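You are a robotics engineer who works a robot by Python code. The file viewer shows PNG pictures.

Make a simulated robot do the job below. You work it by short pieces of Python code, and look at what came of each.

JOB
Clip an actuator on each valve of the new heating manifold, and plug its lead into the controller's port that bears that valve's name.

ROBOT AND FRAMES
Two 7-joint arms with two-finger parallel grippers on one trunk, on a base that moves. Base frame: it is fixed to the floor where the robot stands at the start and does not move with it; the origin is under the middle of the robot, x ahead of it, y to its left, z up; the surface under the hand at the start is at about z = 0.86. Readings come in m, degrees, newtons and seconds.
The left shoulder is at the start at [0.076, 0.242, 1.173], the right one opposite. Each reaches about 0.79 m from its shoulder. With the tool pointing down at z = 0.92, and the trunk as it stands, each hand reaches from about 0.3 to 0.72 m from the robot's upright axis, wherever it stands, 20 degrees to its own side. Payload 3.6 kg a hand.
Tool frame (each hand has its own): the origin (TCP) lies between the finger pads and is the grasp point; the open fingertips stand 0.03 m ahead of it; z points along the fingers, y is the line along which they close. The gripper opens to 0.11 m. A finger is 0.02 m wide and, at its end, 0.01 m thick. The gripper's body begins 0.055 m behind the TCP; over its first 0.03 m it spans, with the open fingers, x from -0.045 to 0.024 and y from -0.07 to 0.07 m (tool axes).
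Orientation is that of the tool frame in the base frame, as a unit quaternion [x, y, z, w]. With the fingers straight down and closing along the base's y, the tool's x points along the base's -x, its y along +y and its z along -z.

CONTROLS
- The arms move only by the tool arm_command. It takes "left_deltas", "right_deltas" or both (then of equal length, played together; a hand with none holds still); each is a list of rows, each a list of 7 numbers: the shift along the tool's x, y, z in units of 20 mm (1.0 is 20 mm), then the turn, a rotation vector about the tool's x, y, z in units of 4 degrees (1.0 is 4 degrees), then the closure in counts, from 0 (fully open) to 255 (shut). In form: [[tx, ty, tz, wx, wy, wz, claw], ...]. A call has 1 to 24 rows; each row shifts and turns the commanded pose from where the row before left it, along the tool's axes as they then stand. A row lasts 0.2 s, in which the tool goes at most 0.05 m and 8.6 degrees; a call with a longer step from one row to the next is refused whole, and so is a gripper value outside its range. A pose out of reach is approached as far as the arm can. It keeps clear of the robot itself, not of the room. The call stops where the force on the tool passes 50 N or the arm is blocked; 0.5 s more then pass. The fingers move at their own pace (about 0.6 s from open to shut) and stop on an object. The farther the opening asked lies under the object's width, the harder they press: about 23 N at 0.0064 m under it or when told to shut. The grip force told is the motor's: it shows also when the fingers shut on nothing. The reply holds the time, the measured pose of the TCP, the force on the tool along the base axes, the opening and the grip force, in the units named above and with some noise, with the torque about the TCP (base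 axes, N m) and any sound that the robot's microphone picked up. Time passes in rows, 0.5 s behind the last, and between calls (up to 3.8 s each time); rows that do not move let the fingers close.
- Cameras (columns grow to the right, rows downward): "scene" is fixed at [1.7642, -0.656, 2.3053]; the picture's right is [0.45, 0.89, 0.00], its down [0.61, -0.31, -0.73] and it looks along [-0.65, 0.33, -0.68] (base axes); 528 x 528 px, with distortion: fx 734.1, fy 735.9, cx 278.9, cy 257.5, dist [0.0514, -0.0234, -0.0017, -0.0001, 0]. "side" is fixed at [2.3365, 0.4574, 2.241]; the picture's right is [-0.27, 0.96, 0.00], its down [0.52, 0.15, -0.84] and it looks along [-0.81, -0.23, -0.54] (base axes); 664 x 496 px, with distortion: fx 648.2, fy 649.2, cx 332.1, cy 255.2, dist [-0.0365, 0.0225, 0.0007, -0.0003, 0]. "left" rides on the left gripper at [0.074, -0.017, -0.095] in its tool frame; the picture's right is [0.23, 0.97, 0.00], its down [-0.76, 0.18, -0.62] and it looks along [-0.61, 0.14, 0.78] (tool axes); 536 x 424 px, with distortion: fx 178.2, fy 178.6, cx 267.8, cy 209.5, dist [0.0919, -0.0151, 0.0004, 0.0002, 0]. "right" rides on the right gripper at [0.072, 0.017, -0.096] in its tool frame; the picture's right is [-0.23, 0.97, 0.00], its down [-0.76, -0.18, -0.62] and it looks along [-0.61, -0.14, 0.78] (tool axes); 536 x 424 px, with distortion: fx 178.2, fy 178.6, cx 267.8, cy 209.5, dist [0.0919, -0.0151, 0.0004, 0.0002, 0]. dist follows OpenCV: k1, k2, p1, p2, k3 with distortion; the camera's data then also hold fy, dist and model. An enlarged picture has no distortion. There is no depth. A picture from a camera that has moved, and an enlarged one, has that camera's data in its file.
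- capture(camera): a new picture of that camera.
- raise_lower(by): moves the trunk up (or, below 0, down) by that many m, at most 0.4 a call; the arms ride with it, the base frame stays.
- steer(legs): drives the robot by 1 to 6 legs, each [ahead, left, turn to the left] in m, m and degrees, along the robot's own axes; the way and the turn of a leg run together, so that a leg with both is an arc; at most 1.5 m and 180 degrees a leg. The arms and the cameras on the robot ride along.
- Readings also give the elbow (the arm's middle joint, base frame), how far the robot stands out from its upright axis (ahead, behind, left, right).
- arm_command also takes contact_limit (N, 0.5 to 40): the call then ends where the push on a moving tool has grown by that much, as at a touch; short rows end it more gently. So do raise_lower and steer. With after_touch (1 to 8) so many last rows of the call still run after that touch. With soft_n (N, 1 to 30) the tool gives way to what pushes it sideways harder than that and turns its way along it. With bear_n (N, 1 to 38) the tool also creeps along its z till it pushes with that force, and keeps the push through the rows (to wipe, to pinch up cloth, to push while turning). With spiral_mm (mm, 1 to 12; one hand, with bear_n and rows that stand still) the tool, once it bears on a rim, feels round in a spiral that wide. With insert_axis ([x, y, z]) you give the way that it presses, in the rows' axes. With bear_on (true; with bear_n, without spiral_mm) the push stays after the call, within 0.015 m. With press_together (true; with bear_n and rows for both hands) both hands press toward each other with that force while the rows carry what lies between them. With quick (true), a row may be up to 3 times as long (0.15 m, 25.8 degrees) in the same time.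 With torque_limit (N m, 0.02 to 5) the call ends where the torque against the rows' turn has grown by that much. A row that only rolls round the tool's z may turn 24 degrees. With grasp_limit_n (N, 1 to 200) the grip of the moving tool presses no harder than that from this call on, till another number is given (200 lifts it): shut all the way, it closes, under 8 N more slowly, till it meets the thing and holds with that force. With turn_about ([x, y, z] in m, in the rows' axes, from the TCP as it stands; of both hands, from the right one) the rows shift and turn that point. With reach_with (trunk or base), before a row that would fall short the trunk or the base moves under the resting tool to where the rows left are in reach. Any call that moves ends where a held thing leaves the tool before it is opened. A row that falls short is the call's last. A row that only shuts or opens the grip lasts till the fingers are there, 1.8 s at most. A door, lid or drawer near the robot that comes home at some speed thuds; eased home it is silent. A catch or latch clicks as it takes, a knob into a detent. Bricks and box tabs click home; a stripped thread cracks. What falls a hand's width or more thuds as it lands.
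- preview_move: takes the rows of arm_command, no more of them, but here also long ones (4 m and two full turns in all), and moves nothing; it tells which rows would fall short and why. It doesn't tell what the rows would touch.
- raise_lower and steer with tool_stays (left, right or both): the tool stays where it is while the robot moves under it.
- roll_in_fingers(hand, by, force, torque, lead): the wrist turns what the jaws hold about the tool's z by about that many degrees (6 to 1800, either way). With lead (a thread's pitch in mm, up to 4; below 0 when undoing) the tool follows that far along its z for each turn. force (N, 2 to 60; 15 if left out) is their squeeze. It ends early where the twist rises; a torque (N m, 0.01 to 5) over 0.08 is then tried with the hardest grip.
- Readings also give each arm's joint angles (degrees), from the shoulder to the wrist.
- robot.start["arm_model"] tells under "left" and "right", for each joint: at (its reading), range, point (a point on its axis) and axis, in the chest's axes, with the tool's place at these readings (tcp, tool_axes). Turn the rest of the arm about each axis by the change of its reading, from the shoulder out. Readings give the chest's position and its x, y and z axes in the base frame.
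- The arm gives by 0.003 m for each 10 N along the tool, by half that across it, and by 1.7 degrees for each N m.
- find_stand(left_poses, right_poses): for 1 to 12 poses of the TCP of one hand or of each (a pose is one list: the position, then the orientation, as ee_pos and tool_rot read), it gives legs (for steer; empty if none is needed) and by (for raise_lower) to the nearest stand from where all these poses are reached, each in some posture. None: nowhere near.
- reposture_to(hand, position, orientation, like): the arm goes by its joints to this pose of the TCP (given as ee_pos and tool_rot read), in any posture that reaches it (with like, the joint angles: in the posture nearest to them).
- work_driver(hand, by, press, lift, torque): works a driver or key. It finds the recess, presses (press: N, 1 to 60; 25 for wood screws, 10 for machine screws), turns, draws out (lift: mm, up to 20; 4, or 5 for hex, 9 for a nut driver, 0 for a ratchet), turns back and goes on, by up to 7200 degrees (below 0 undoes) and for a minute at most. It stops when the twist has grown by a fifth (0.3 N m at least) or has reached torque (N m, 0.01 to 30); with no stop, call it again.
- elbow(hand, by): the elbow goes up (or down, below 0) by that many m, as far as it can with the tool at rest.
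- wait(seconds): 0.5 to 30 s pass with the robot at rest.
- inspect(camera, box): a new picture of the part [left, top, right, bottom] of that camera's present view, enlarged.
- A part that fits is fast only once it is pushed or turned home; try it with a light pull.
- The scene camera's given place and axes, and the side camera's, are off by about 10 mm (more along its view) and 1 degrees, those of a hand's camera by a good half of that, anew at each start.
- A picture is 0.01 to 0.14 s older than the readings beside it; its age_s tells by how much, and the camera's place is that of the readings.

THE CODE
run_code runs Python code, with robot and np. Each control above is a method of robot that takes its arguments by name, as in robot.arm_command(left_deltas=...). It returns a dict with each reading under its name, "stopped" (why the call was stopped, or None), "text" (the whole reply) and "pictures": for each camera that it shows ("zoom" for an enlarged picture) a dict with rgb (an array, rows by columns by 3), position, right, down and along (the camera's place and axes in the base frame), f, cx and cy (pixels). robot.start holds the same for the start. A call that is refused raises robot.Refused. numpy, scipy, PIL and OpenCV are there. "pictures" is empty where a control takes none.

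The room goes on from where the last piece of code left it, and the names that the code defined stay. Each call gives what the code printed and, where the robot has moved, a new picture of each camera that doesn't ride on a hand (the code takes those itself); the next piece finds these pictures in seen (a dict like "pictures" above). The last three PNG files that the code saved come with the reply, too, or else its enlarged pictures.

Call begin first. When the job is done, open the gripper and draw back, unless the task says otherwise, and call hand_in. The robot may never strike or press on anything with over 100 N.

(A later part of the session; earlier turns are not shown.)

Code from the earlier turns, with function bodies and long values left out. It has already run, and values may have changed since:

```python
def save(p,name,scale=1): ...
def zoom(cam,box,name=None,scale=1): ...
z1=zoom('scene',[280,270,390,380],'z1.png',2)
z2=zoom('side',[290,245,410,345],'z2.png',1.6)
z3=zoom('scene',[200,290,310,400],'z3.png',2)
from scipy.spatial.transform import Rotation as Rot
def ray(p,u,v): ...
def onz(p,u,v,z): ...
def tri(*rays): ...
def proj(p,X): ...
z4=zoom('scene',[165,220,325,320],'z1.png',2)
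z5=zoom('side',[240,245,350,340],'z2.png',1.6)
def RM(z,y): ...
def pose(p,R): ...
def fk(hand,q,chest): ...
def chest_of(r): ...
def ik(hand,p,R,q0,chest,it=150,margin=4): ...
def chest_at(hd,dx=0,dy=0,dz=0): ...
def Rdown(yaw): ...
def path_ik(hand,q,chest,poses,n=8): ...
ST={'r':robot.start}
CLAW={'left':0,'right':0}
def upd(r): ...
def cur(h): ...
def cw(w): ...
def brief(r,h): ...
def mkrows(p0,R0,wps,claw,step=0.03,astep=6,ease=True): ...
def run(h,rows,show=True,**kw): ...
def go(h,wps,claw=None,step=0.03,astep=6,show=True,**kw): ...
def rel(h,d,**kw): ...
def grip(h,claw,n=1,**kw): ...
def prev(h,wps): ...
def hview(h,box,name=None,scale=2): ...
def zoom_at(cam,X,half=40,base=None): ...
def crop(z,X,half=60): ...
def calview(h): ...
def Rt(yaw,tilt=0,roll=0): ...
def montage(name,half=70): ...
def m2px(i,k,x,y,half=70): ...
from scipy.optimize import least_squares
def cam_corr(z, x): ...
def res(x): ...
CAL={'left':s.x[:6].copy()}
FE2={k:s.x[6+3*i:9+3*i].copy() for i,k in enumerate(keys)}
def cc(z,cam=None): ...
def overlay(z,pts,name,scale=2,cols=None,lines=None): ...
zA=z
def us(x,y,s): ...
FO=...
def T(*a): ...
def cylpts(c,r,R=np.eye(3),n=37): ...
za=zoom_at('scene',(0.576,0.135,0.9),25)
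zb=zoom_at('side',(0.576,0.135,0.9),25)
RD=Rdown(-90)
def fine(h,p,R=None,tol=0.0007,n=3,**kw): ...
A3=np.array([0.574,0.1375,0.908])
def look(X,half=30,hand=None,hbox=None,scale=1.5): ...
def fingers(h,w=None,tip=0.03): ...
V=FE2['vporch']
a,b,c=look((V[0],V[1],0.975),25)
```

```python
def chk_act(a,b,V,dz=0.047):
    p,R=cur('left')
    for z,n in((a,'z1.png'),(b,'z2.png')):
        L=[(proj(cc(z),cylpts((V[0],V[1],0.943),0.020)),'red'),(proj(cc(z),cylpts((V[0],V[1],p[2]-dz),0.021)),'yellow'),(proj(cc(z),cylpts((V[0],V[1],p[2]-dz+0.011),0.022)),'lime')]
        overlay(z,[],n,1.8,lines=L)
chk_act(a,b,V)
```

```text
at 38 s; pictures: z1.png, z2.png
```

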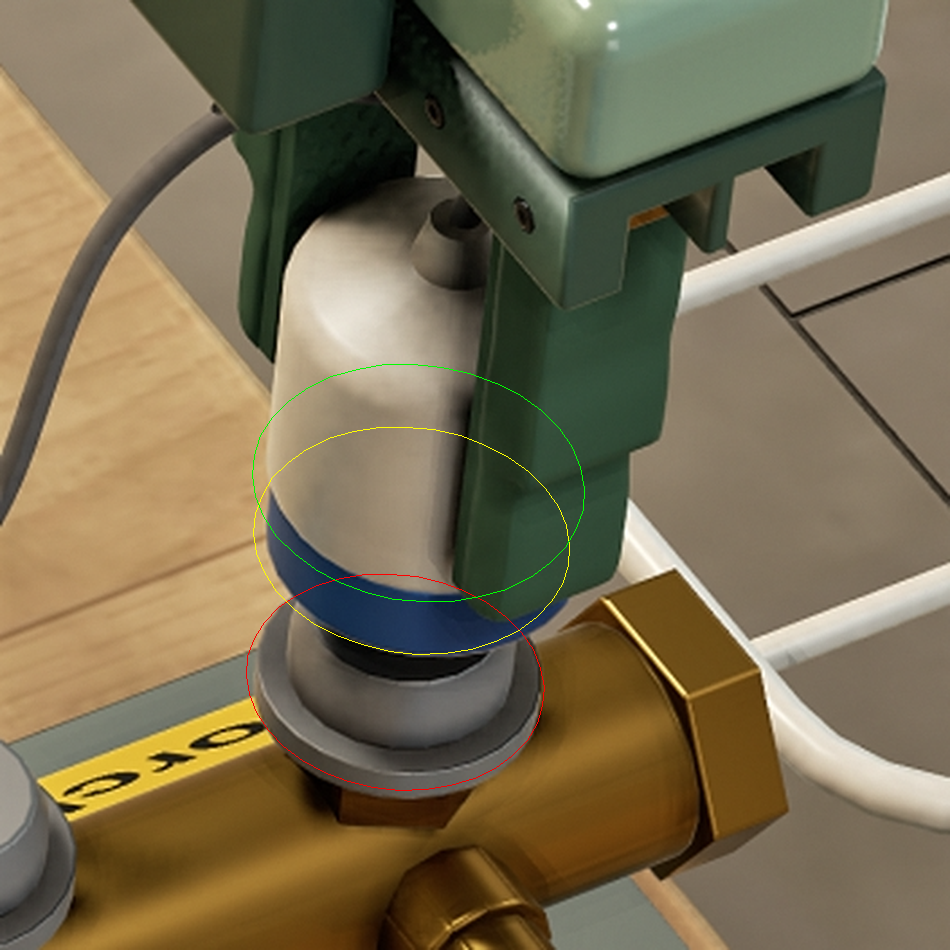

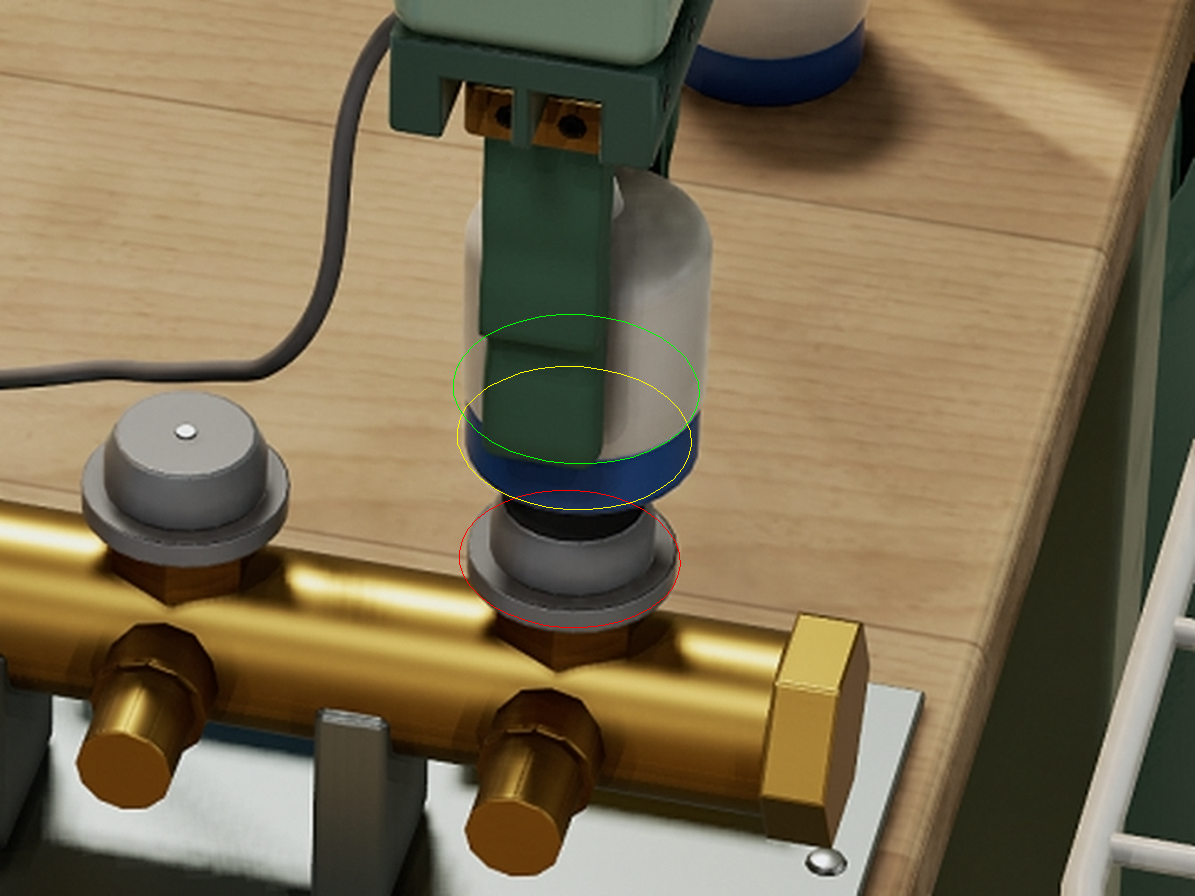

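```python
def tmove(h,d,n=1,show=True,**kw):
    # exact shift (base frame) of the commanded pose, in n rows
    R=cur(h)[1]; t=R.T@np.array(d,float)/n/0.02
    return run(h,[[float(t[0]),float(t[1]),float(t[2]),0,0,0,CLAW[h]]]*n,show,**kw)
tmove('left',(0,-0.001,0))
r=tmove('left',(0,0,-0.032),16,contact_limit=8)
a,b,c=look((V[0],V[1],0.965),25)
```

```text
left pos [0.7128 0.1267 1.0165] F [0.2, 0.5, -1.8] T [0.03, 0.03, -0.01] w 0.0428 gf 23.1 q [92.9, 52.2, -95.2, 59.4, 123.2, -100.2, -22.1] stopped None
   >> left joints allow a turn about the tool's z of: [150.0, -210.0]
left pos [0.7104 0.1282 0.9907] F [-4.9, 2.2, 0.9] T [-0.01, 0.0, 0.0] w 0.0428 gf 23.4 q [89.6, 51.6, -94.6, 58.3, 121.1, -96.7, -24.1] stopped stopped in row 16 (left hand): the force on the tool changed by as much as was asked; the commanded pose now lies on the row's line, as far along as the tool got
   >> left joints allow a turn about the tool's z of: [150.0, -210.0] | heard: snap | stopped in row 16 (left hand): the force on the tool changed by as much as was asked; the commanded pose now lies on the row's line, as far along as the tool got
at 42 s; pictures: scene, side, z1.png, z2.png
```

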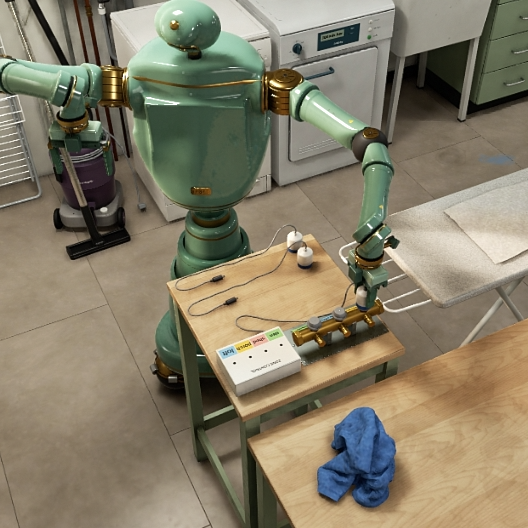

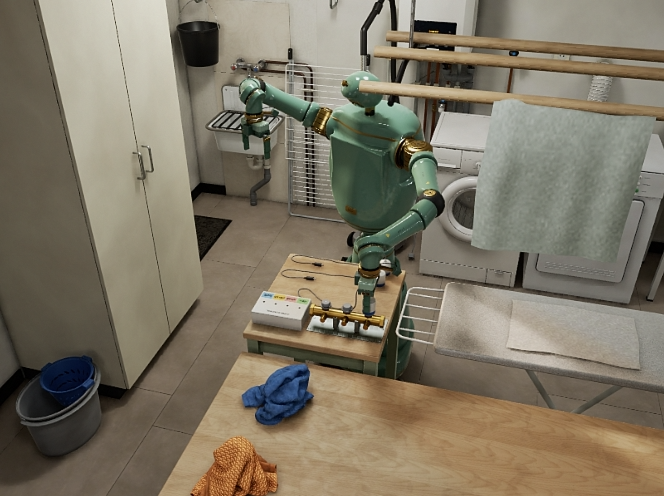

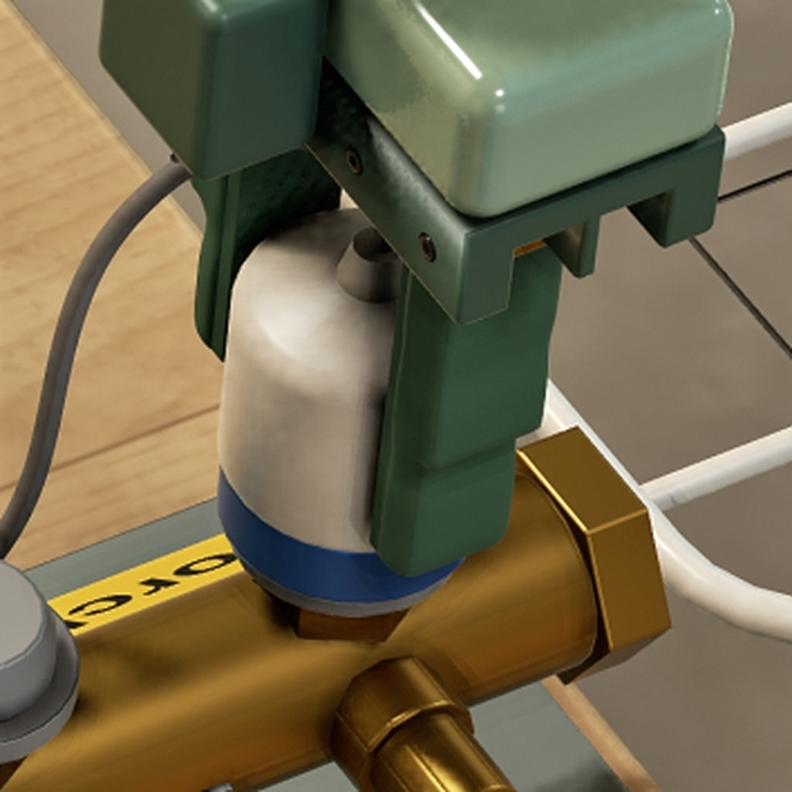

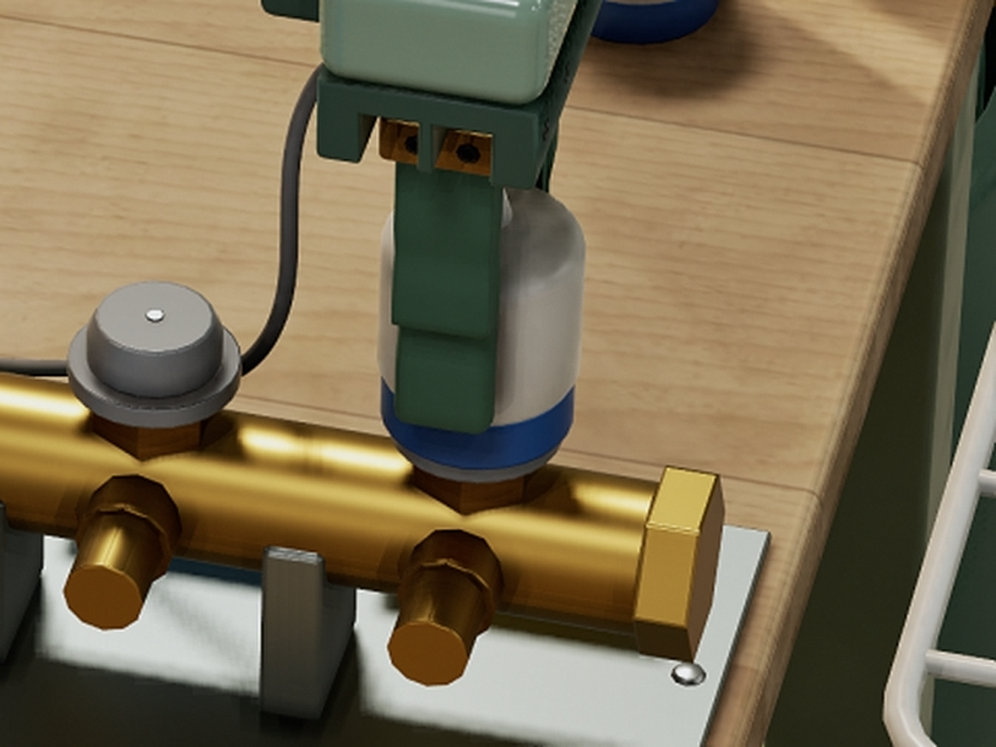

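```python
tmove('left',(-0.0008,0.0003,0))
r=tmove('left',(0,0,-0.006),8,contact_limit=12)
r=upd(robot.wait(seconds=0.6)); brief(r,'left')
r=tmove('left',(0,0,0.003),3)
r=upd(robot.wait(seconds=0.6)); brief(r,'left')
r=tmove('left',(0,0,0.003),6,contact_limit=5)
r=upd(robot.wait(seconds=0.6)); brief(r,'left')
```

```text
left pos [0.7104 0.1282 0.9907] F [-4.5, 1.3, 1.5] T [-0.05, 0.04, -0.02] w 0.0428 gf 22.4 q [89.6, 51.6, -94.6, 58.4, 121.1, -96.7, -24.1] stopped None
   >> left joints allow a turn about the tool's z of: [150.0, -210.0]
left pos [0.7103 0.1281 0.9907] F [-3.2, 4.7, 12.8] T [0.03, 0.09, -0.06] w 0.0428 gf 22.9 q [89.5, 51.4, -94.4, 58.0, 121.0, -96.7, -24.2] stopped None
   >> left joints allow a turn about the tool's z of: [150.0, -210.0]
left pos [0.7103 0.1281 0.9907] F [-3.2, 5.2, 10.7] T [0.01, 0.14, -0.05] w 0.0428 gf 23.2 q [89.5, 51.4, -94.4, 58.0, 121.0, -96.7, -24.2] stopped None
left pos [0.7104 0.1281 0.9907] F [-5.5, 1.6, 6.6] T [0.03, 0.05, 0.0] w 0.0428 gf 22.9 q [89.5, 51.5, -94.4, 58.1, 121.0, -96.8, -24.1] stopped None
   >> left joints allow a turn about the tool's z of: [150.0, -210.0]
left pos [0.7104 0.1281 0.9908] F [-4.6, 2.2, 7.8] T [0.05, 0.12, 0.0] w 0.0428 gf 22.9 q [89.5, 51.5, -94.4, 58.1, 121.0, -96.8, -24.1] stopped None
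left pos [0.7104 0.1281 0.9908] F [-4.7, 1.7, 0.9] T [0.02, 0.03, 0.02] w 0.0428 gf 23.0 q [89.6, 51.6, -94.4, 58.4, 121.0, -96.8, -23.9] stopped None
   >> left joints allow a turn about the tool's z of: [150.0, -210.0]
left pos [0.7104 0.1281 0.9908] F [-4.2, 2.4, 0.6] T [-0.01, 0.02, 0.02] w 0.0428 gf 23.1 q [89.6, 51.6, -94.4, 58.4, 121.0, -96.8, -24.0] stopped None
at 48 s; pictures: scene, side
```

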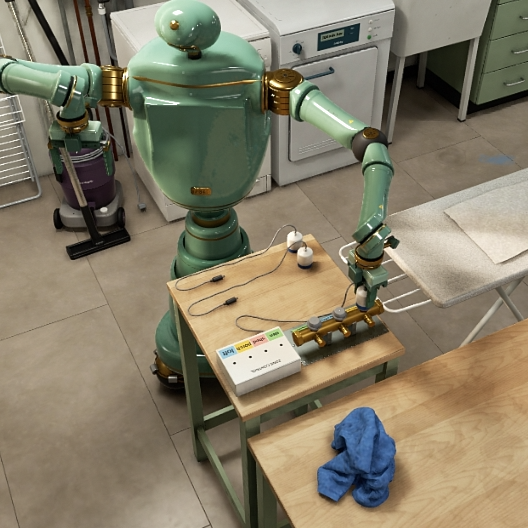

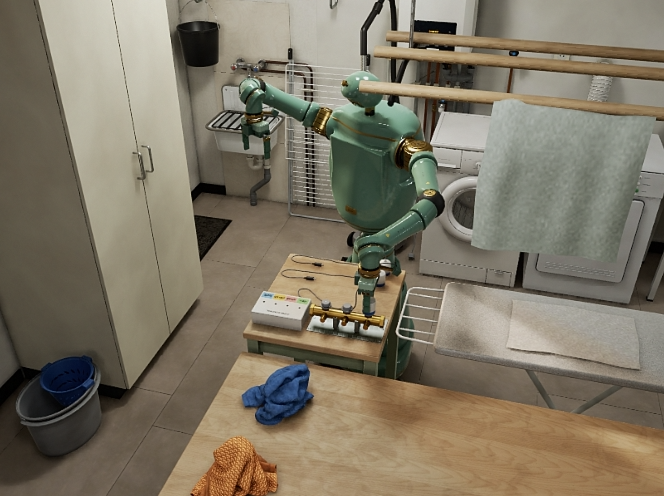

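```python
r=tmove('left',(0,0,0.0032),4)
r=upd(robot.wait(seconds=0.6)); brief(r,'left')
r=tmove('left',(-0.001,0.0003,-0.003),3)
grip('left',cw(0.068),2)
go('left',[((V[0],V[1],1.10),RD)],step=0.015)
go('left',[((0.60,0.16,1.12),RD)])
a=zoom('scene',[170,220,400,400],'z1.png',2); b=zoom('side',[250,240,410,345],'z2.png',1.6)
r=robot.capture(camera='left'); save(r['pictures']['left'],'l.png',2)
```

```text
left pos [0.7104 0.1281 0.9908] F [-5.4, 1.1, -5.3] T [-0.03, -0.04, -0.01] w 0.0428 gf 22.7 q [89.6, 51.8, -94.4, 58.7, 120.9, -96.9, -23.8] stopped None
   >> left joints allow a turn about the tool's z of: [150.0, -210.0]
left pos [0.7104 0.1281 0.9908] F [-5.3, 1.3, -5.1] T [-0.01, -0.08, 0.03] w 0.0428 gf 22.7 q [89.6, 51.7, -94.4, 58.7, 120.9, -96.9, -23.8] stopped None
left pos [0.7103 0.1281 0.9908] F [-0.1, 2.6, -1.3] T [0.04, 0.01, -0.02] w 0.0428 gf 22.2 q [89.6, 51.8, -94.4, 58.9, 120.8, -96.8, -23.6] stopped None
   >> left joints allow a turn about the tool's z of: [150.0, -210.0]
left pos [0.7102 0.1281 0.9906] F [0.1, -0.9, 0.7] T [-0.02, 0.0, -0.02] w 0.0678 gf 0.0 q [89.6, 51.8, -94.4, 58.8, 120.9, -96.9, -23.7] stopped None
   >> left joints allow a turn about the tool's z of: [150.0, -210.0]
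left pos [0.7125 0.1309 1.1   ] F [0.4, -0.3, -0.8] T [-0.03, 0.02, -0.01] w 0.0678 gf 0.0 q [101.2, 52.9, -92.5, 59.7, 130.3, -114.7, -15.4] stopped None
   >> left joints allow a turn about the tool's z of: [170.0, -200.0]
   err mm [0.8 1.8 0. ] deg [-0.32  0.32  0.16]
left pos [0.6005 0.1609 1.1194] F [-0.6, 0.4, 0.6] T [0.0, -0.03, -0.01] w 0.0678 gf 0.1 q [108.6, 73.2, -96.1, 98.1, 134.1, -117.7, 4.3] stopped None
   >> left joints allow a turn about the tool's z of: [180.0, -180.0]
   err mm [ 0.5  0.9 -0.6] deg [-0.16 -0.32  0.08]
at 55 s; pictures: scene, side, z1.png, z2.png, l.png
```

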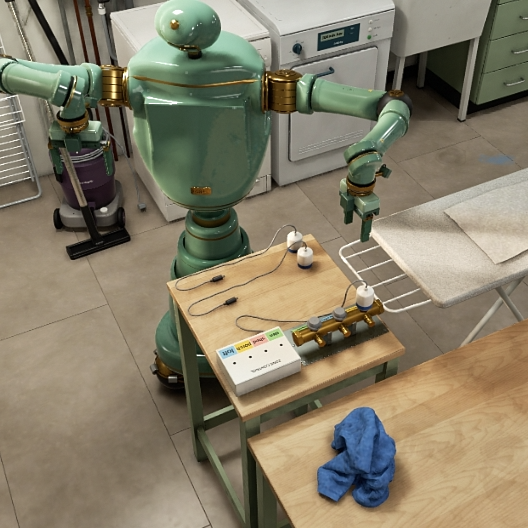

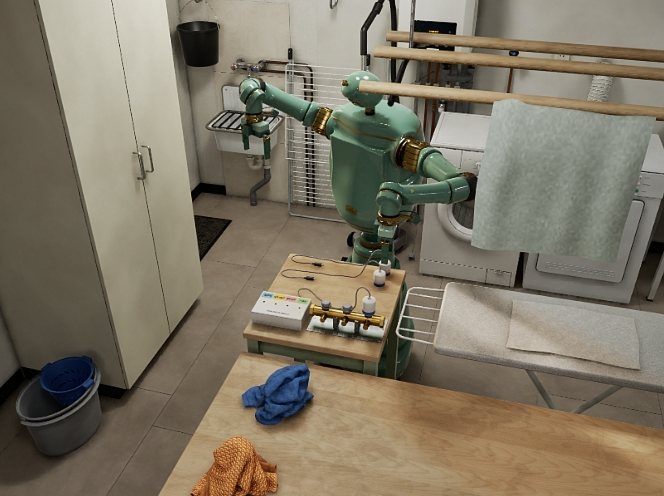

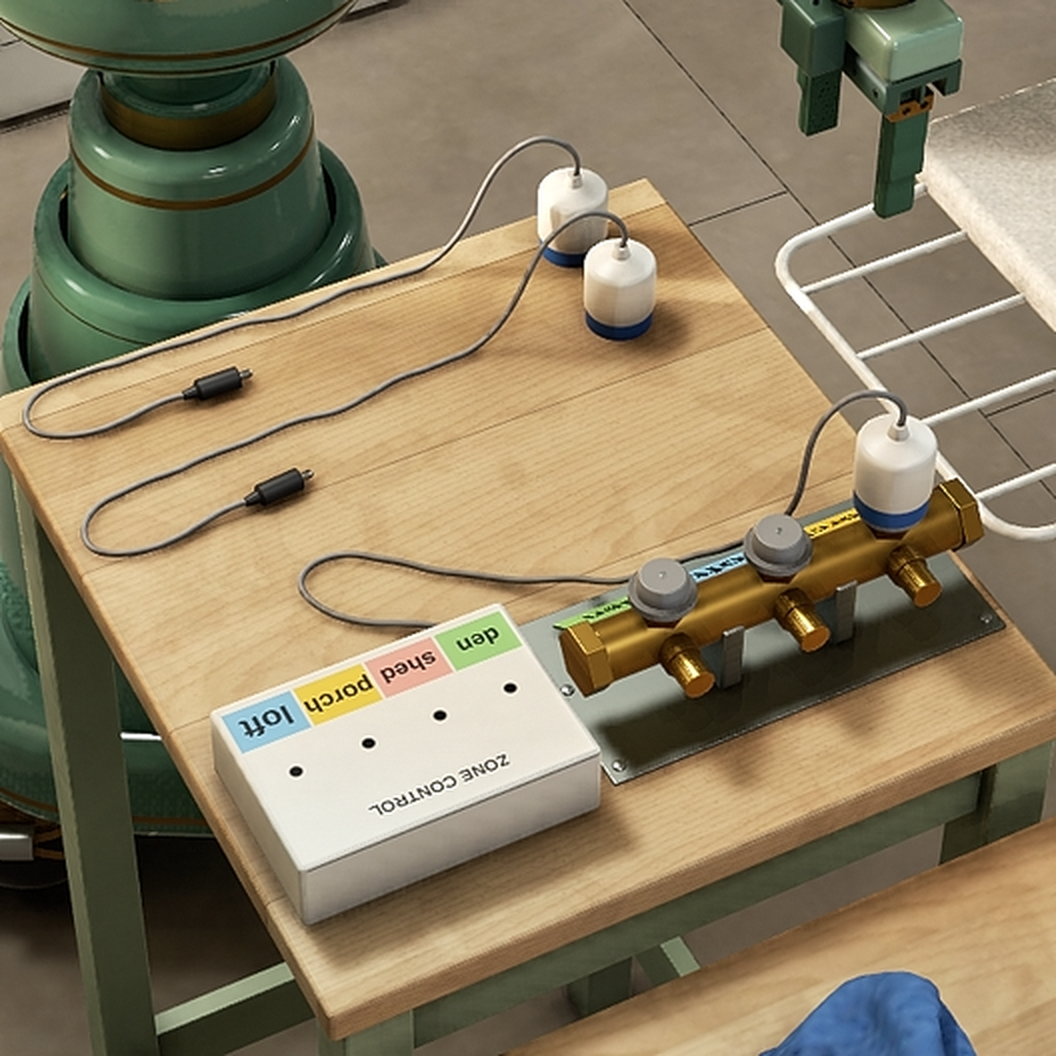

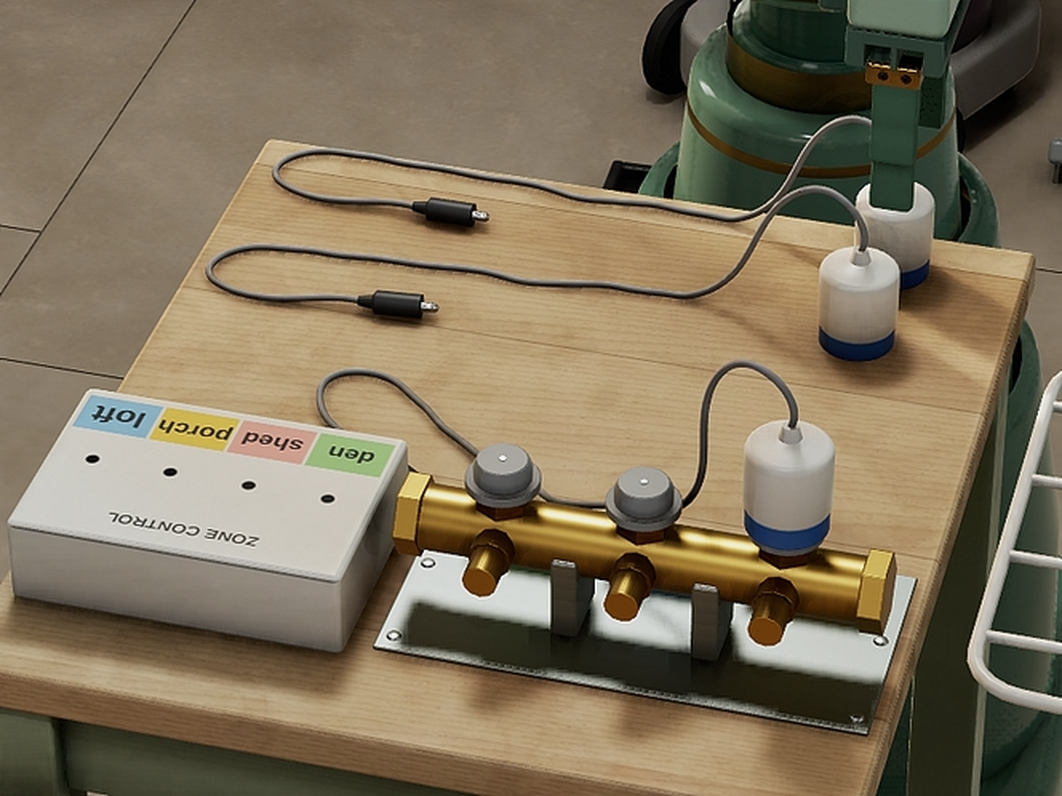

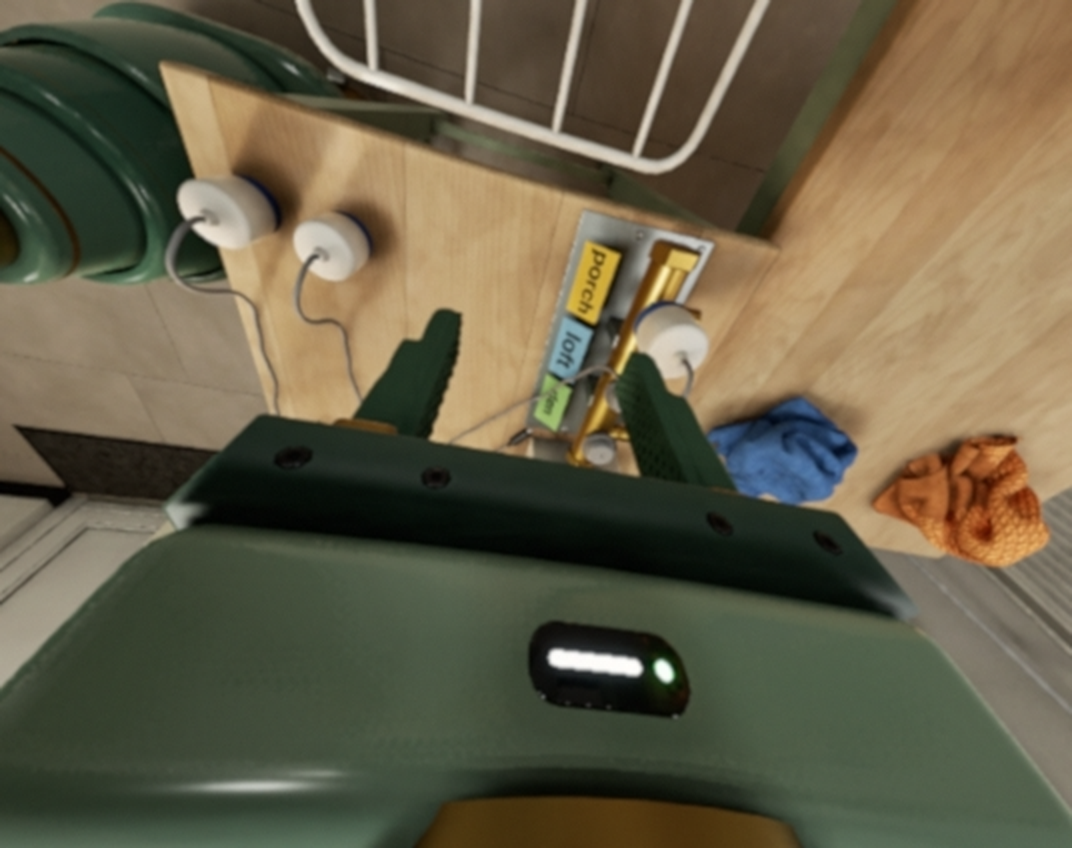

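```python
go('left',[((0.58,0.0,1.10),Rdown(-30))],claw=0,astep=8)
upd(robot.wait(seconds=0.5))
za=zoom_at('left',(0.63,-0.08,0.868),80); save(za,'z1.png',2)
go('left',[((0.62,-0.08,1.06),Rdown(0))],claw=0,astep=8)
upd(robot.wait(seconds=0.5))
zb=zoom_at('left',(0.63,-0.08,0.868),80); save(zb,'z2.png',2)
```

```text
left pos [0.5794 0.0011 1.099 ] F [-0.3, 0.2, -0.3] T [-0.03, -0.02, 0.03] w 0.11 gf 0.0 q [110.1, 49.3, -105.7, 93.4, 131.8, -103.2, 73.9] stopped None
   >> left joints allow a turn about the tool's z of: [280.0, -120.0]
   err mm [-0.6  1.1 -1. ] deg [ 0.17  0.19 -0.38]
left pos [ 0.6182 -0.0806  1.0612] F [0.3, -0.8, -0.9] T [-0.04, -0.03, -0.01] w 0.11 gf 0.1 q [104.8, 31.3, -109.0, 70.0, 131.2, -95.8, 95.2] stopped None
   >> left joints allow a turn about the tool's z of: [300.0, -90.0]
   err mm [-1.8 -0.6  1.2] deg [ 0.11 -0.23  0.11]
at 60 s; pictures: scene, side, z1.png, z2.png
```

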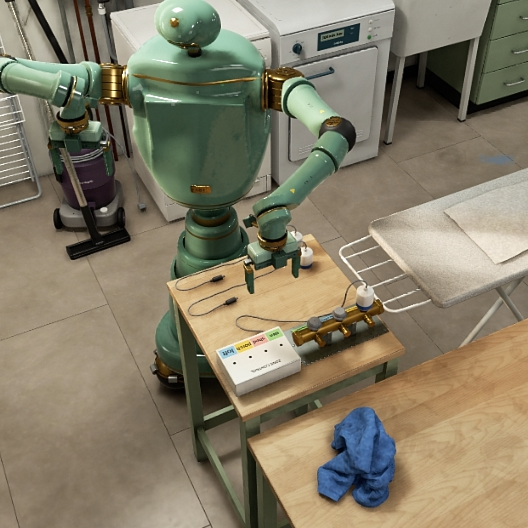

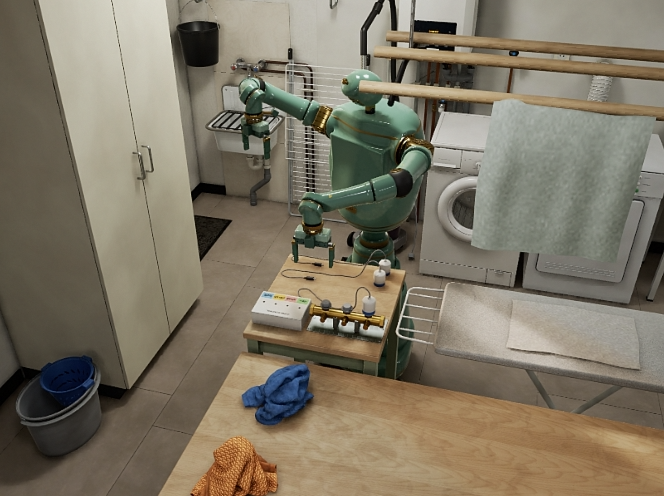

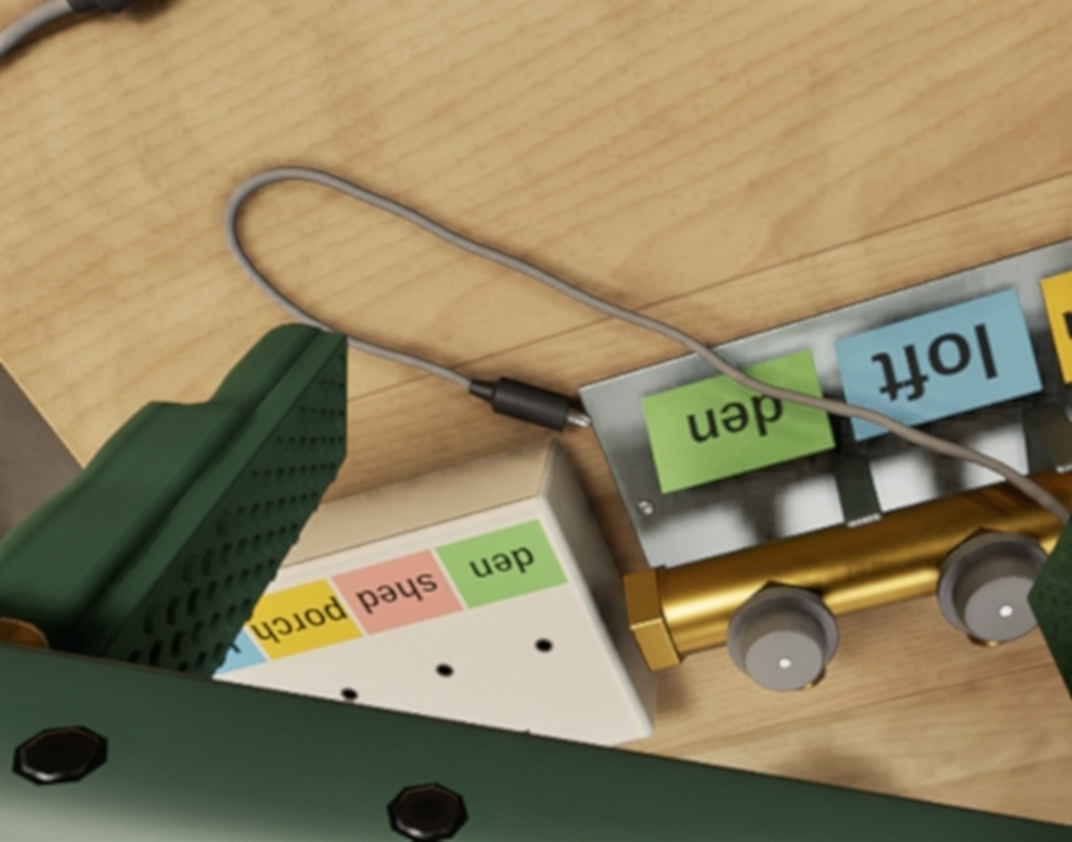

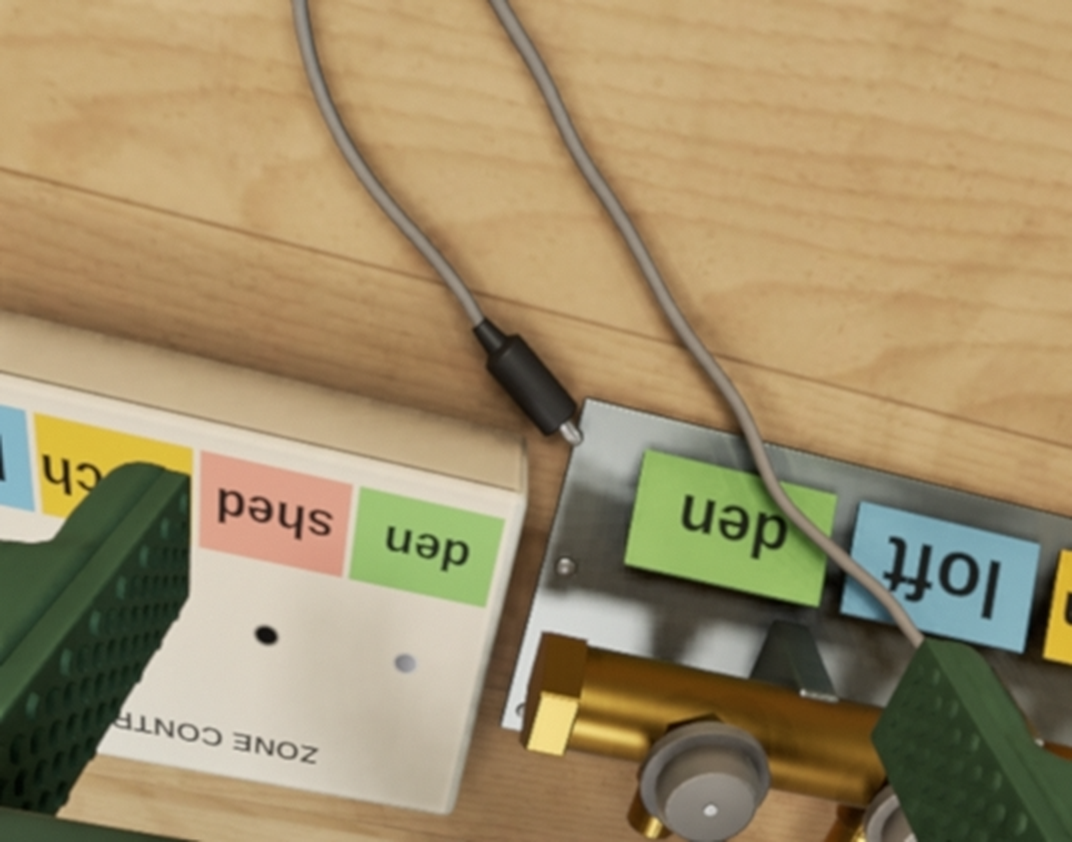

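```python
tip=T((za,589,420,2),(zb,580,441,2)); back=T((za,472,386,2),(zb,479,322,2)); print(tip,back)
for z,pts_ in((za,[(589,420),(568,414),(496,394),(472,386)]),(zb,[(580,441),(562,420),(503,350),(479,322)])):
    print([onz(cc(z),*us(x,y,2),0.868) for x,y in pts_])
print('ctrl corner top',T((za,542,497,2),(zb,521,491,2)),'bottom',onz(cc(za),*us(555,440,2),0.861),onz(cc(zb),*us(524,438,2),0.861))
print('plate corner',T((za,580,386,2),(zb,587,399,2)))
print('den tag',T((za,643,397,2),(zb,646,451,2)),T((za,661,492,2),(zb,625,564,2)))
print('lead',[onz(cc(za),*us(x,y,2),0.863) for x,y in[(400,357),(300,315),(232,230),(290,173),(400,212),(500,258),(600,305)]])
print('lead air',T((za,750,385,2),(zb,775,490,2)))
print('body dia',np.linalg.norm(onz(cc(zb),*us(545,372,2),0.868)-onz(cc(zb),*us(517,397,2),0.868)))
```

```text
(array([ 0.6447, -0.0688,  0.8689]), [0.0004, 0.0004]) (array([ 0.6196, -0.105 ,  0.8675]), [0.0001, 0.0001])
[array([ 0.6447, -0.0691,  0.868 ]), array([ 0.6401, -0.0756,  0.868 ]), array([ 0.6249, -0.0978,  0.868 ]), array([ 0.6195, -0.1048,  0.868 ])]
[array([ 0.6454, -0.0686,  0.868 ]), array([ 0.6406, -0.0755,  0.868 ]), array([ 0.6252, -0.0968,  0.868 ]), array([ 0.6194, -0.105 ,  0.868 ])]
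ctrl corner top (array([ 0.6504, -0.0852,  0.907 ]), [0.0006, 0.0006]) bottom [ 0.6511 -0.0864  0.861 ] [ 0.6507 -0.0851  0.861 ]
plate corner (array([ 0.6344, -0.069 ,  0.8609]), [0.0005, 0.0005])
den tag (array([ 0.6444, -0.0476,  0.8643]), [0.0006, 0.0006]) (array([ 0.6705, -0.0486,  0.8908]), [0.0007, 0.0007])
lead [array([ 0.6032, -0.1266,  0.863 ]), array([ 0.5789, -0.153 ,  0.863 ]), array([ 0.5471, -0.1592,  0.863 ]), array([ 0.5378, -0.131 ,  0.863 ]), array([ 0.5593, -0.1028,  0.863 ]), array([ 0.5828, -0.0774,  0.863 ]), array([ 0.6079, -0.0508,  0.863 ])]
lead air (array([ 0.6445, -0.0078,  0.8781]), [0.0013, 0.0013])
body dia 0.010912779450120765
at 60 s; pictures: none, as the robot has not moved
```

```python
def Rpick(az,t,cam=+1):
    a=np.array([np.cos(np.radians(az)),np.sin(np.radians(az)),0]); t=np.radians(t)
    z=a*np.sin(t)+np.array([0,0,-np.cos(t)]); x=cam*(a*np.cos(t)+np.array([0,0,np.sin(t)]))
    return np.stack([x,np.cross(z,x),z],1)
def Rins(phi,t,cam=+1):
    f=np.array([np.cos(np.radians(phi)),np.sin(np.radians(phi)),0]); t=np.radians(t)
    z=f*np.cos(t)+np.array([0,0,-np.sin(t)]); x=cam*(-f*np.sin(t)+np.array([0,0,-np.cos(t)]))
    return np.stack([x,np.cross(z,x),z],1)
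ch=chest_of(ST['r']); q0=ST['r']['left_joint angles']
for cam in(+1,-1):
  for phi in(-45,-20,0):
    t=35
    Rp=Rpick(55,t,cam); Ri=Rins(phi,t,cam)
    P=np.array([0.57,-0.13,0.868]); Q=FE2['pporch']+[0,0,0.02]
    seq=[((0.6,-0.1,1.0),Rdown(-60)),(P-0.026*Rp[:,2]+[0,0,0.1],Rp),(P-0.026*Rp[:,2],Rp),(P-0.026*Rp[:,2]+[0,0,0.12],Rp),(Q-0.026*Ri[:,2]+[0,0,0.06],Ri),(Q-0.026*Ri[:,2],Ri)]
    print(cam,phi,'rot',np.degrees(np.linalg.norm(Rot.from_matrix(Ri@Rp.T).as_rotvec())).round())
    for (q,e,el) in path_ik('left',q0,ch,seq,n=12)[2:]: print('    ',q.round(0),round(e,4),el.round(2))
```

```text
1 -45 rot 114.0
     [  80.    1. -109.   47.  102. -110.   -6.] 0.0002 [0.41 0.02 1.16]
     [  94.    8. -108.   64.  119. -126.    5.] 0.0001 [0.44 0.04 1.24]
     [ 73.  35. -80.  76.  47. -42.  57.] 0.0001 [0.46 0.19 1.16]
     [ 67.  31. -80.  68.  39. -34.  57.] 0.0001 [0.45 0.18 1.13]
1 -20 rot 129.0
     [  80.    1. -109.   47.  102. -110.   -6.] 0.0002 [0.41 0.02 1.16]
     [  94.    8. -108.   64.  119. -126.    5.] 0.0001 [0.44 0.04 1.24]
     [ 81.  26. -93.  74.  42. -68. 102.] 0.0001 [0.47 0.14 1.18]
     [ 75.  22. -96.  67.  34. -62. 105.] 0.0001 [0.46 0.12 1.15]
1 0 rot 142.0
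     [  80.    1. -109.   47.  102. -110.   -6.] 0.0002 [0.41 0.02 1.16]
     [  94.    8. -108.   64.  119. -126.    5.] 0.0001 [0.44 0.04 1.24]
     [  87.   13. -105.   62.   57.  -84.  124.] 0.0001 [0.45 0.07 1.21]
     [  81.    9. -108.   52.   51.  -76.  124.] 0.0001 [0.44 0.05 1.17]
-1 -45 rot 114.0
     [  91.   -7. -143.   47.  127.  -90.  166.] 0.0001 [ 0.4  -0.02  1.21]
     [ 110.   -4. -143.   64.  138.  -95.  168.] 0.0032 [ 0.41 -0.    1.32]
     [ 114.   17. -143.   80.  160.   23.  142.] 0.1346 [0.46 0.1  1.33]
     [ 101.   17. -143.   70.  160.   22.  139.] 0.0692 [0.47 0.1  1.27]
-1 -20 rot 129.0
     [  91.   -7. -143.   47.  127.  -90.  166.] 0.0001 [ 0.4  -0.02  1.21]
     [ 110.   -4. -143.   64.  138.  -95.  168.] 0.0032 [ 0.41 -0.    1.32]
     [ 54.  16. -45.  74. 160.  76.  29.] 0.0002 [0.41 0.12 1.07]
     [ 50.  13. -44.  67. 158.  66.  35.] 0.0001 [0.39 0.11 1.05]
-1 0 rot 142.0
     [  91.   -7. -143.   47.  127.  -90.  166.] 0.0001 [ 0.4  -0.02  1.21]
     [ 110.   -4. -143.   64.  138.  -95.  168.] 0.0032 [ 0.41 -0.    1.32]
     [ 139.  -18. -143.  116.  160.   56.  168.] 0.4792 [ 0.31 -0.02  1.45]
     [ 65.   9. -71.  52. 159.  82.  61.] 0.0001 [0.41 0.07 1.11]
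at 60 s; pictures: none, as the robot has not moved
```

```python
Pn=np.array([0.603,-0.1265,0.861]); Rn=Rpick(50,0,+1)
prev('left',[((0.6,-0.1,1.02),Rdown(-60)),(Pn+[0,0,0.09],Rn),(Pn+[0,0,0.03],Rn)])
go('left',[((0.6,-0.1,1.04),Rdown(-60)),(Pn+[0,0,0.09],Rn)],claw=cw(0.024),astep=8)
fine('left',Pn+[0,0,0.045],Rn,step=0.012)
r=tmove('left',(0,0,-0.02),14,contact_limit=3)
a,b,c=look(Pn,30,'left')
```

```text
every row is in reach
left pos [ 0.603  -0.1281  0.9483] F [-0.8, 0.0, 0.0] T [-0.01, -0.01, -0.02] w 0.0233 gf 0.1 q [81.1, 22.4, -87.3, 58.2, 110.1, -97.4, -34.6] stopped None
   >> left joints allow a turn about the tool's z of: [140.0, -220.0]
   err mm [ 0.  -1.6 -2.7] deg [ 0.21  0.1  -0.2 ]
fine err [ 1.  -1.3  1. ]
left pos [ 0.6033 -0.1274  0.8902] F [0.3, -0.6, -0.5] T [0.0, 0.04, 0.02] w 0.0233 gf 0.1 q [76.0, 20.2, -86.8, 53.4, 104.2, -91.0, -39.6] stopped stopped in row 14 (left hand): the force on the tool changed by as much as was asked; the commanded pose now lies on the row's line, as far along as the tool got
   >> left joints allow a turn about the tool's z of: [130.0, -230.0] | stopped in row 14 (left hand): the force on the tool changed by as much as was asked; the commanded pose now lies on the row's line, as far along as the tool got
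at 69 s; pictures: scene, side, z1.png, z2.png, z3.png
```

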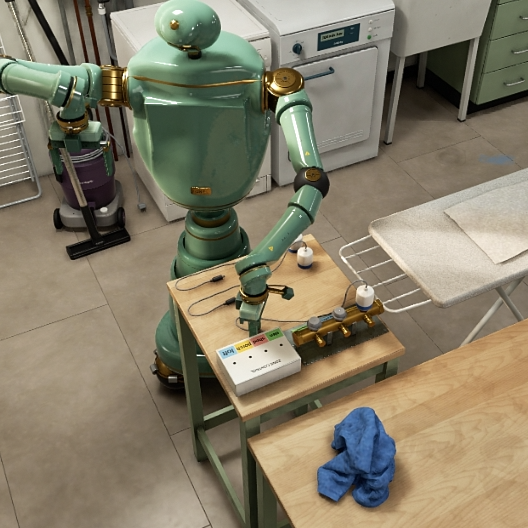

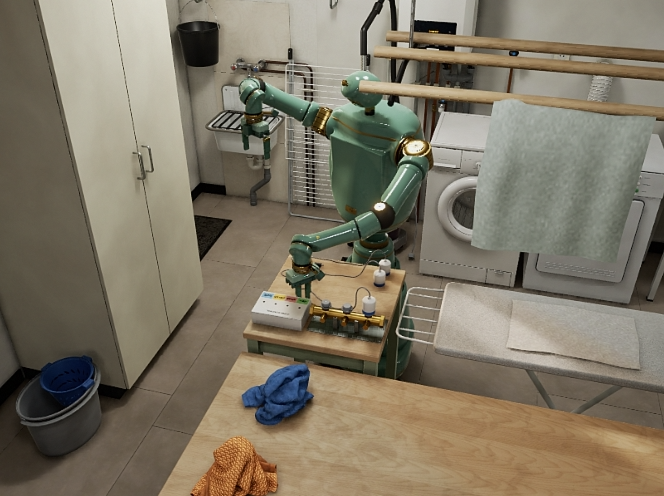

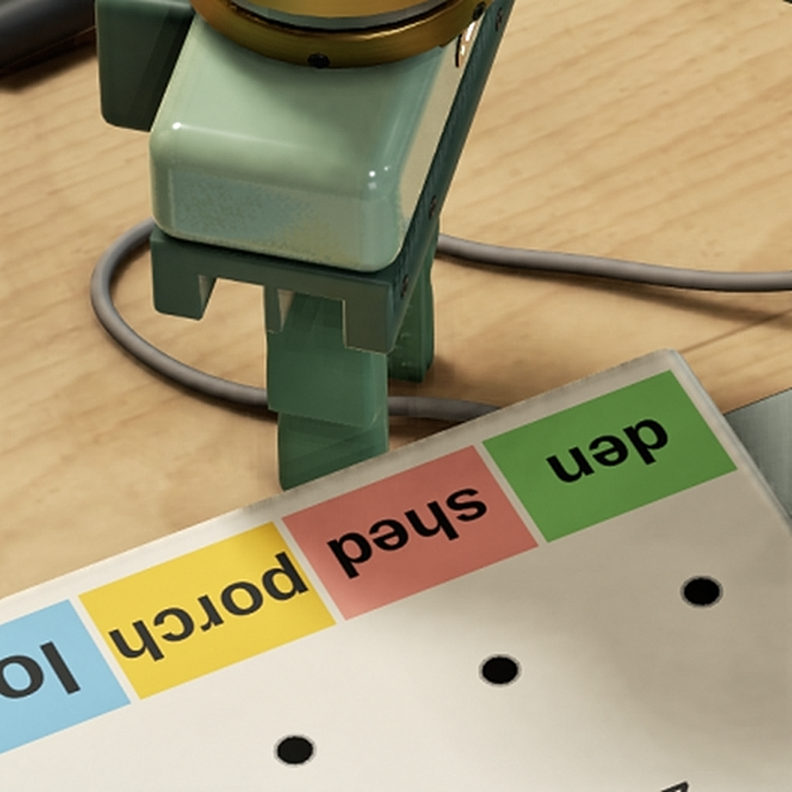

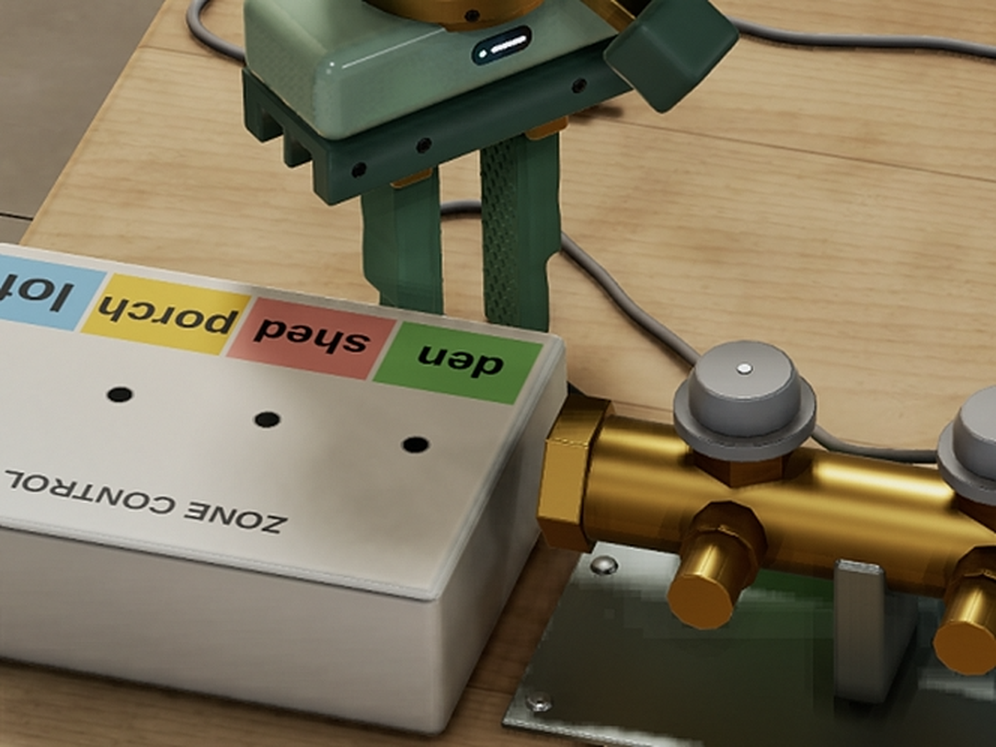

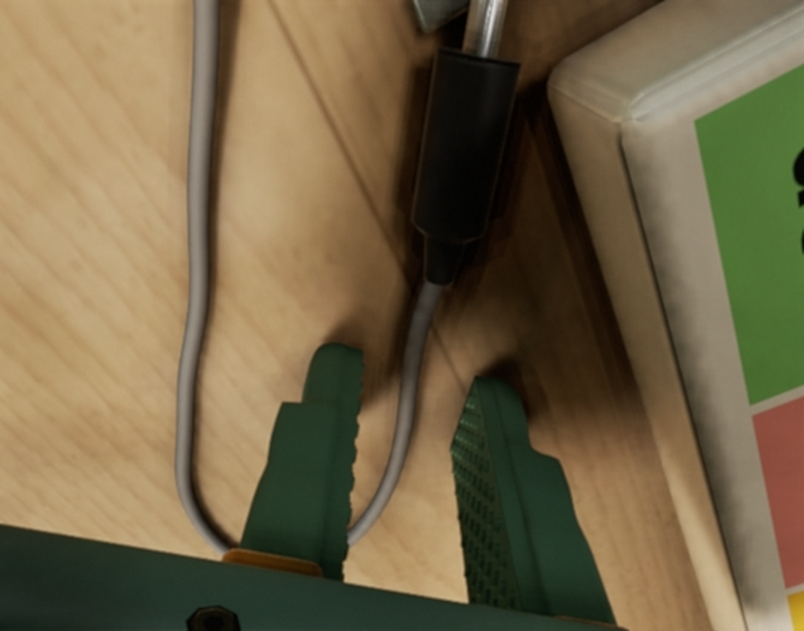

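```python
tmove('left',(0,0,0.0005))
grip('left',cw(0.008),2,grasp_limit_n=10)
grip('left',255,2)
tmove('left',(0,0,0.004),2)
tmove('left',(-0.030,-0.002,0),10,contact_limit=5)
tmove('left',(0,0,-0.003),2)
c0=hview('left',[170,60,370,240],'z1.png',1.5)
grip('left',cw(0.02),2,grasp_limit_n=200)
tmove('left',(0,0,0.07),6)
upd(robot.wait(seconds=0.5))
c1=hview('left',[170,40,370,220],'z2.png',2)
a=zoom_at('scene',(0.58,-0.1,0.87),45);save(a,'z3.png',2)
```

```text
left pos [ 0.6034 -0.1273  0.8901] F [0.1, -0.2, -0.9] T [-0.02, 0.0, 0.02] w 0.0233 gf 0.1 q [76.0, 20.2, -86.8, 53.4, 104.2, -91.0, -39.6] stopped None
   >> left joints allow a turn about the tool's z of: [130.0, -230.0]
left pos [ 0.6033 -0.1279  0.8901] F [0.4, 0.2, 0.2] T [0.01, -0.01, -0.03] w 0.008 gf 0.0 q [76.0, 20.0, -86.7, 53.1, 104.3, -91.1, -39.6] stopped None
   >> left joints allow a turn about the tool's z of: [130.0, -230.0]
left pos [ 0.6034 -0.1283  0.89  ] F [0.2, 0.8, -0.1] T [0.01, -0.02, -0.03] w 0.0035 gf 10.7 q [76.0, 20.1, -86.7, 53.3, 104.4, -91.3, -39.5] stopped None
   >> left joints allow a turn about the tool's z of: [130.0, -230.0]
left pos [ 0.6039 -0.127   0.8949] F [0.0, -0.4, -0.3] T [-0.02, -0.02, 0.0] w 0.0035 gf 10.3 q [76.3, 20.4, -86.6, 53.7, 104.7, -91.9, -39.2] stopped None
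   >> left joints allow a turn about the tool's z of: [130.0, -230.0]
left pos [ 0.5729 -0.1281  0.8951] F [-0.1, -0.7, 0.3] T [0.0, 0.03, -0.02] w 0.0035 gf 10.5 q [75.9, 23.4, -87.9, 64.2, 103.6, -92.2, -31.2] stopped None
   >> left joints allow a turn about the tool's z of: [140.0, -210.0]
left pos [ 0.5733 -0.1284  0.8912] F [0.0, 0.4, 0.5] T [0.01, 0.0, -0.01] w 0.0035 gf 10.1 q [75.6, 23.2, -87.9, 63.9, 103.4, -91.9, -31.4] stopped None
   >> left joints allow a turn about the tool's z of: [140.0, -210.0]
left pos [ 0.5729 -0.1286  0.8911] F [-0.7, -0.5, 0.8] T [0.0, -0.02, 0.0] w 0.0202 gf 0.1 q [75.5, 23.1, -87.9, 63.6, 103.4, -91.9, -31.6] stopped None
   >> left joints allow a turn about the tool's z of: [140.0, -210.0]
left pos [ 0.5732 -0.1284  0.9629] F [0.2, 0.0, -0.1] T [0.01, 0.01, 0.01] w 0.0202 gf 0.1 q [82.4, 26.5, -86.9, 71.3, 111.1, -100.9, -24.4] stopped None
   >> left joints allow a turn about the tool's z of: [150.0, -220.0]
at 79 s; pictures: scene, side, z1.png, z2.png, z3.png
```

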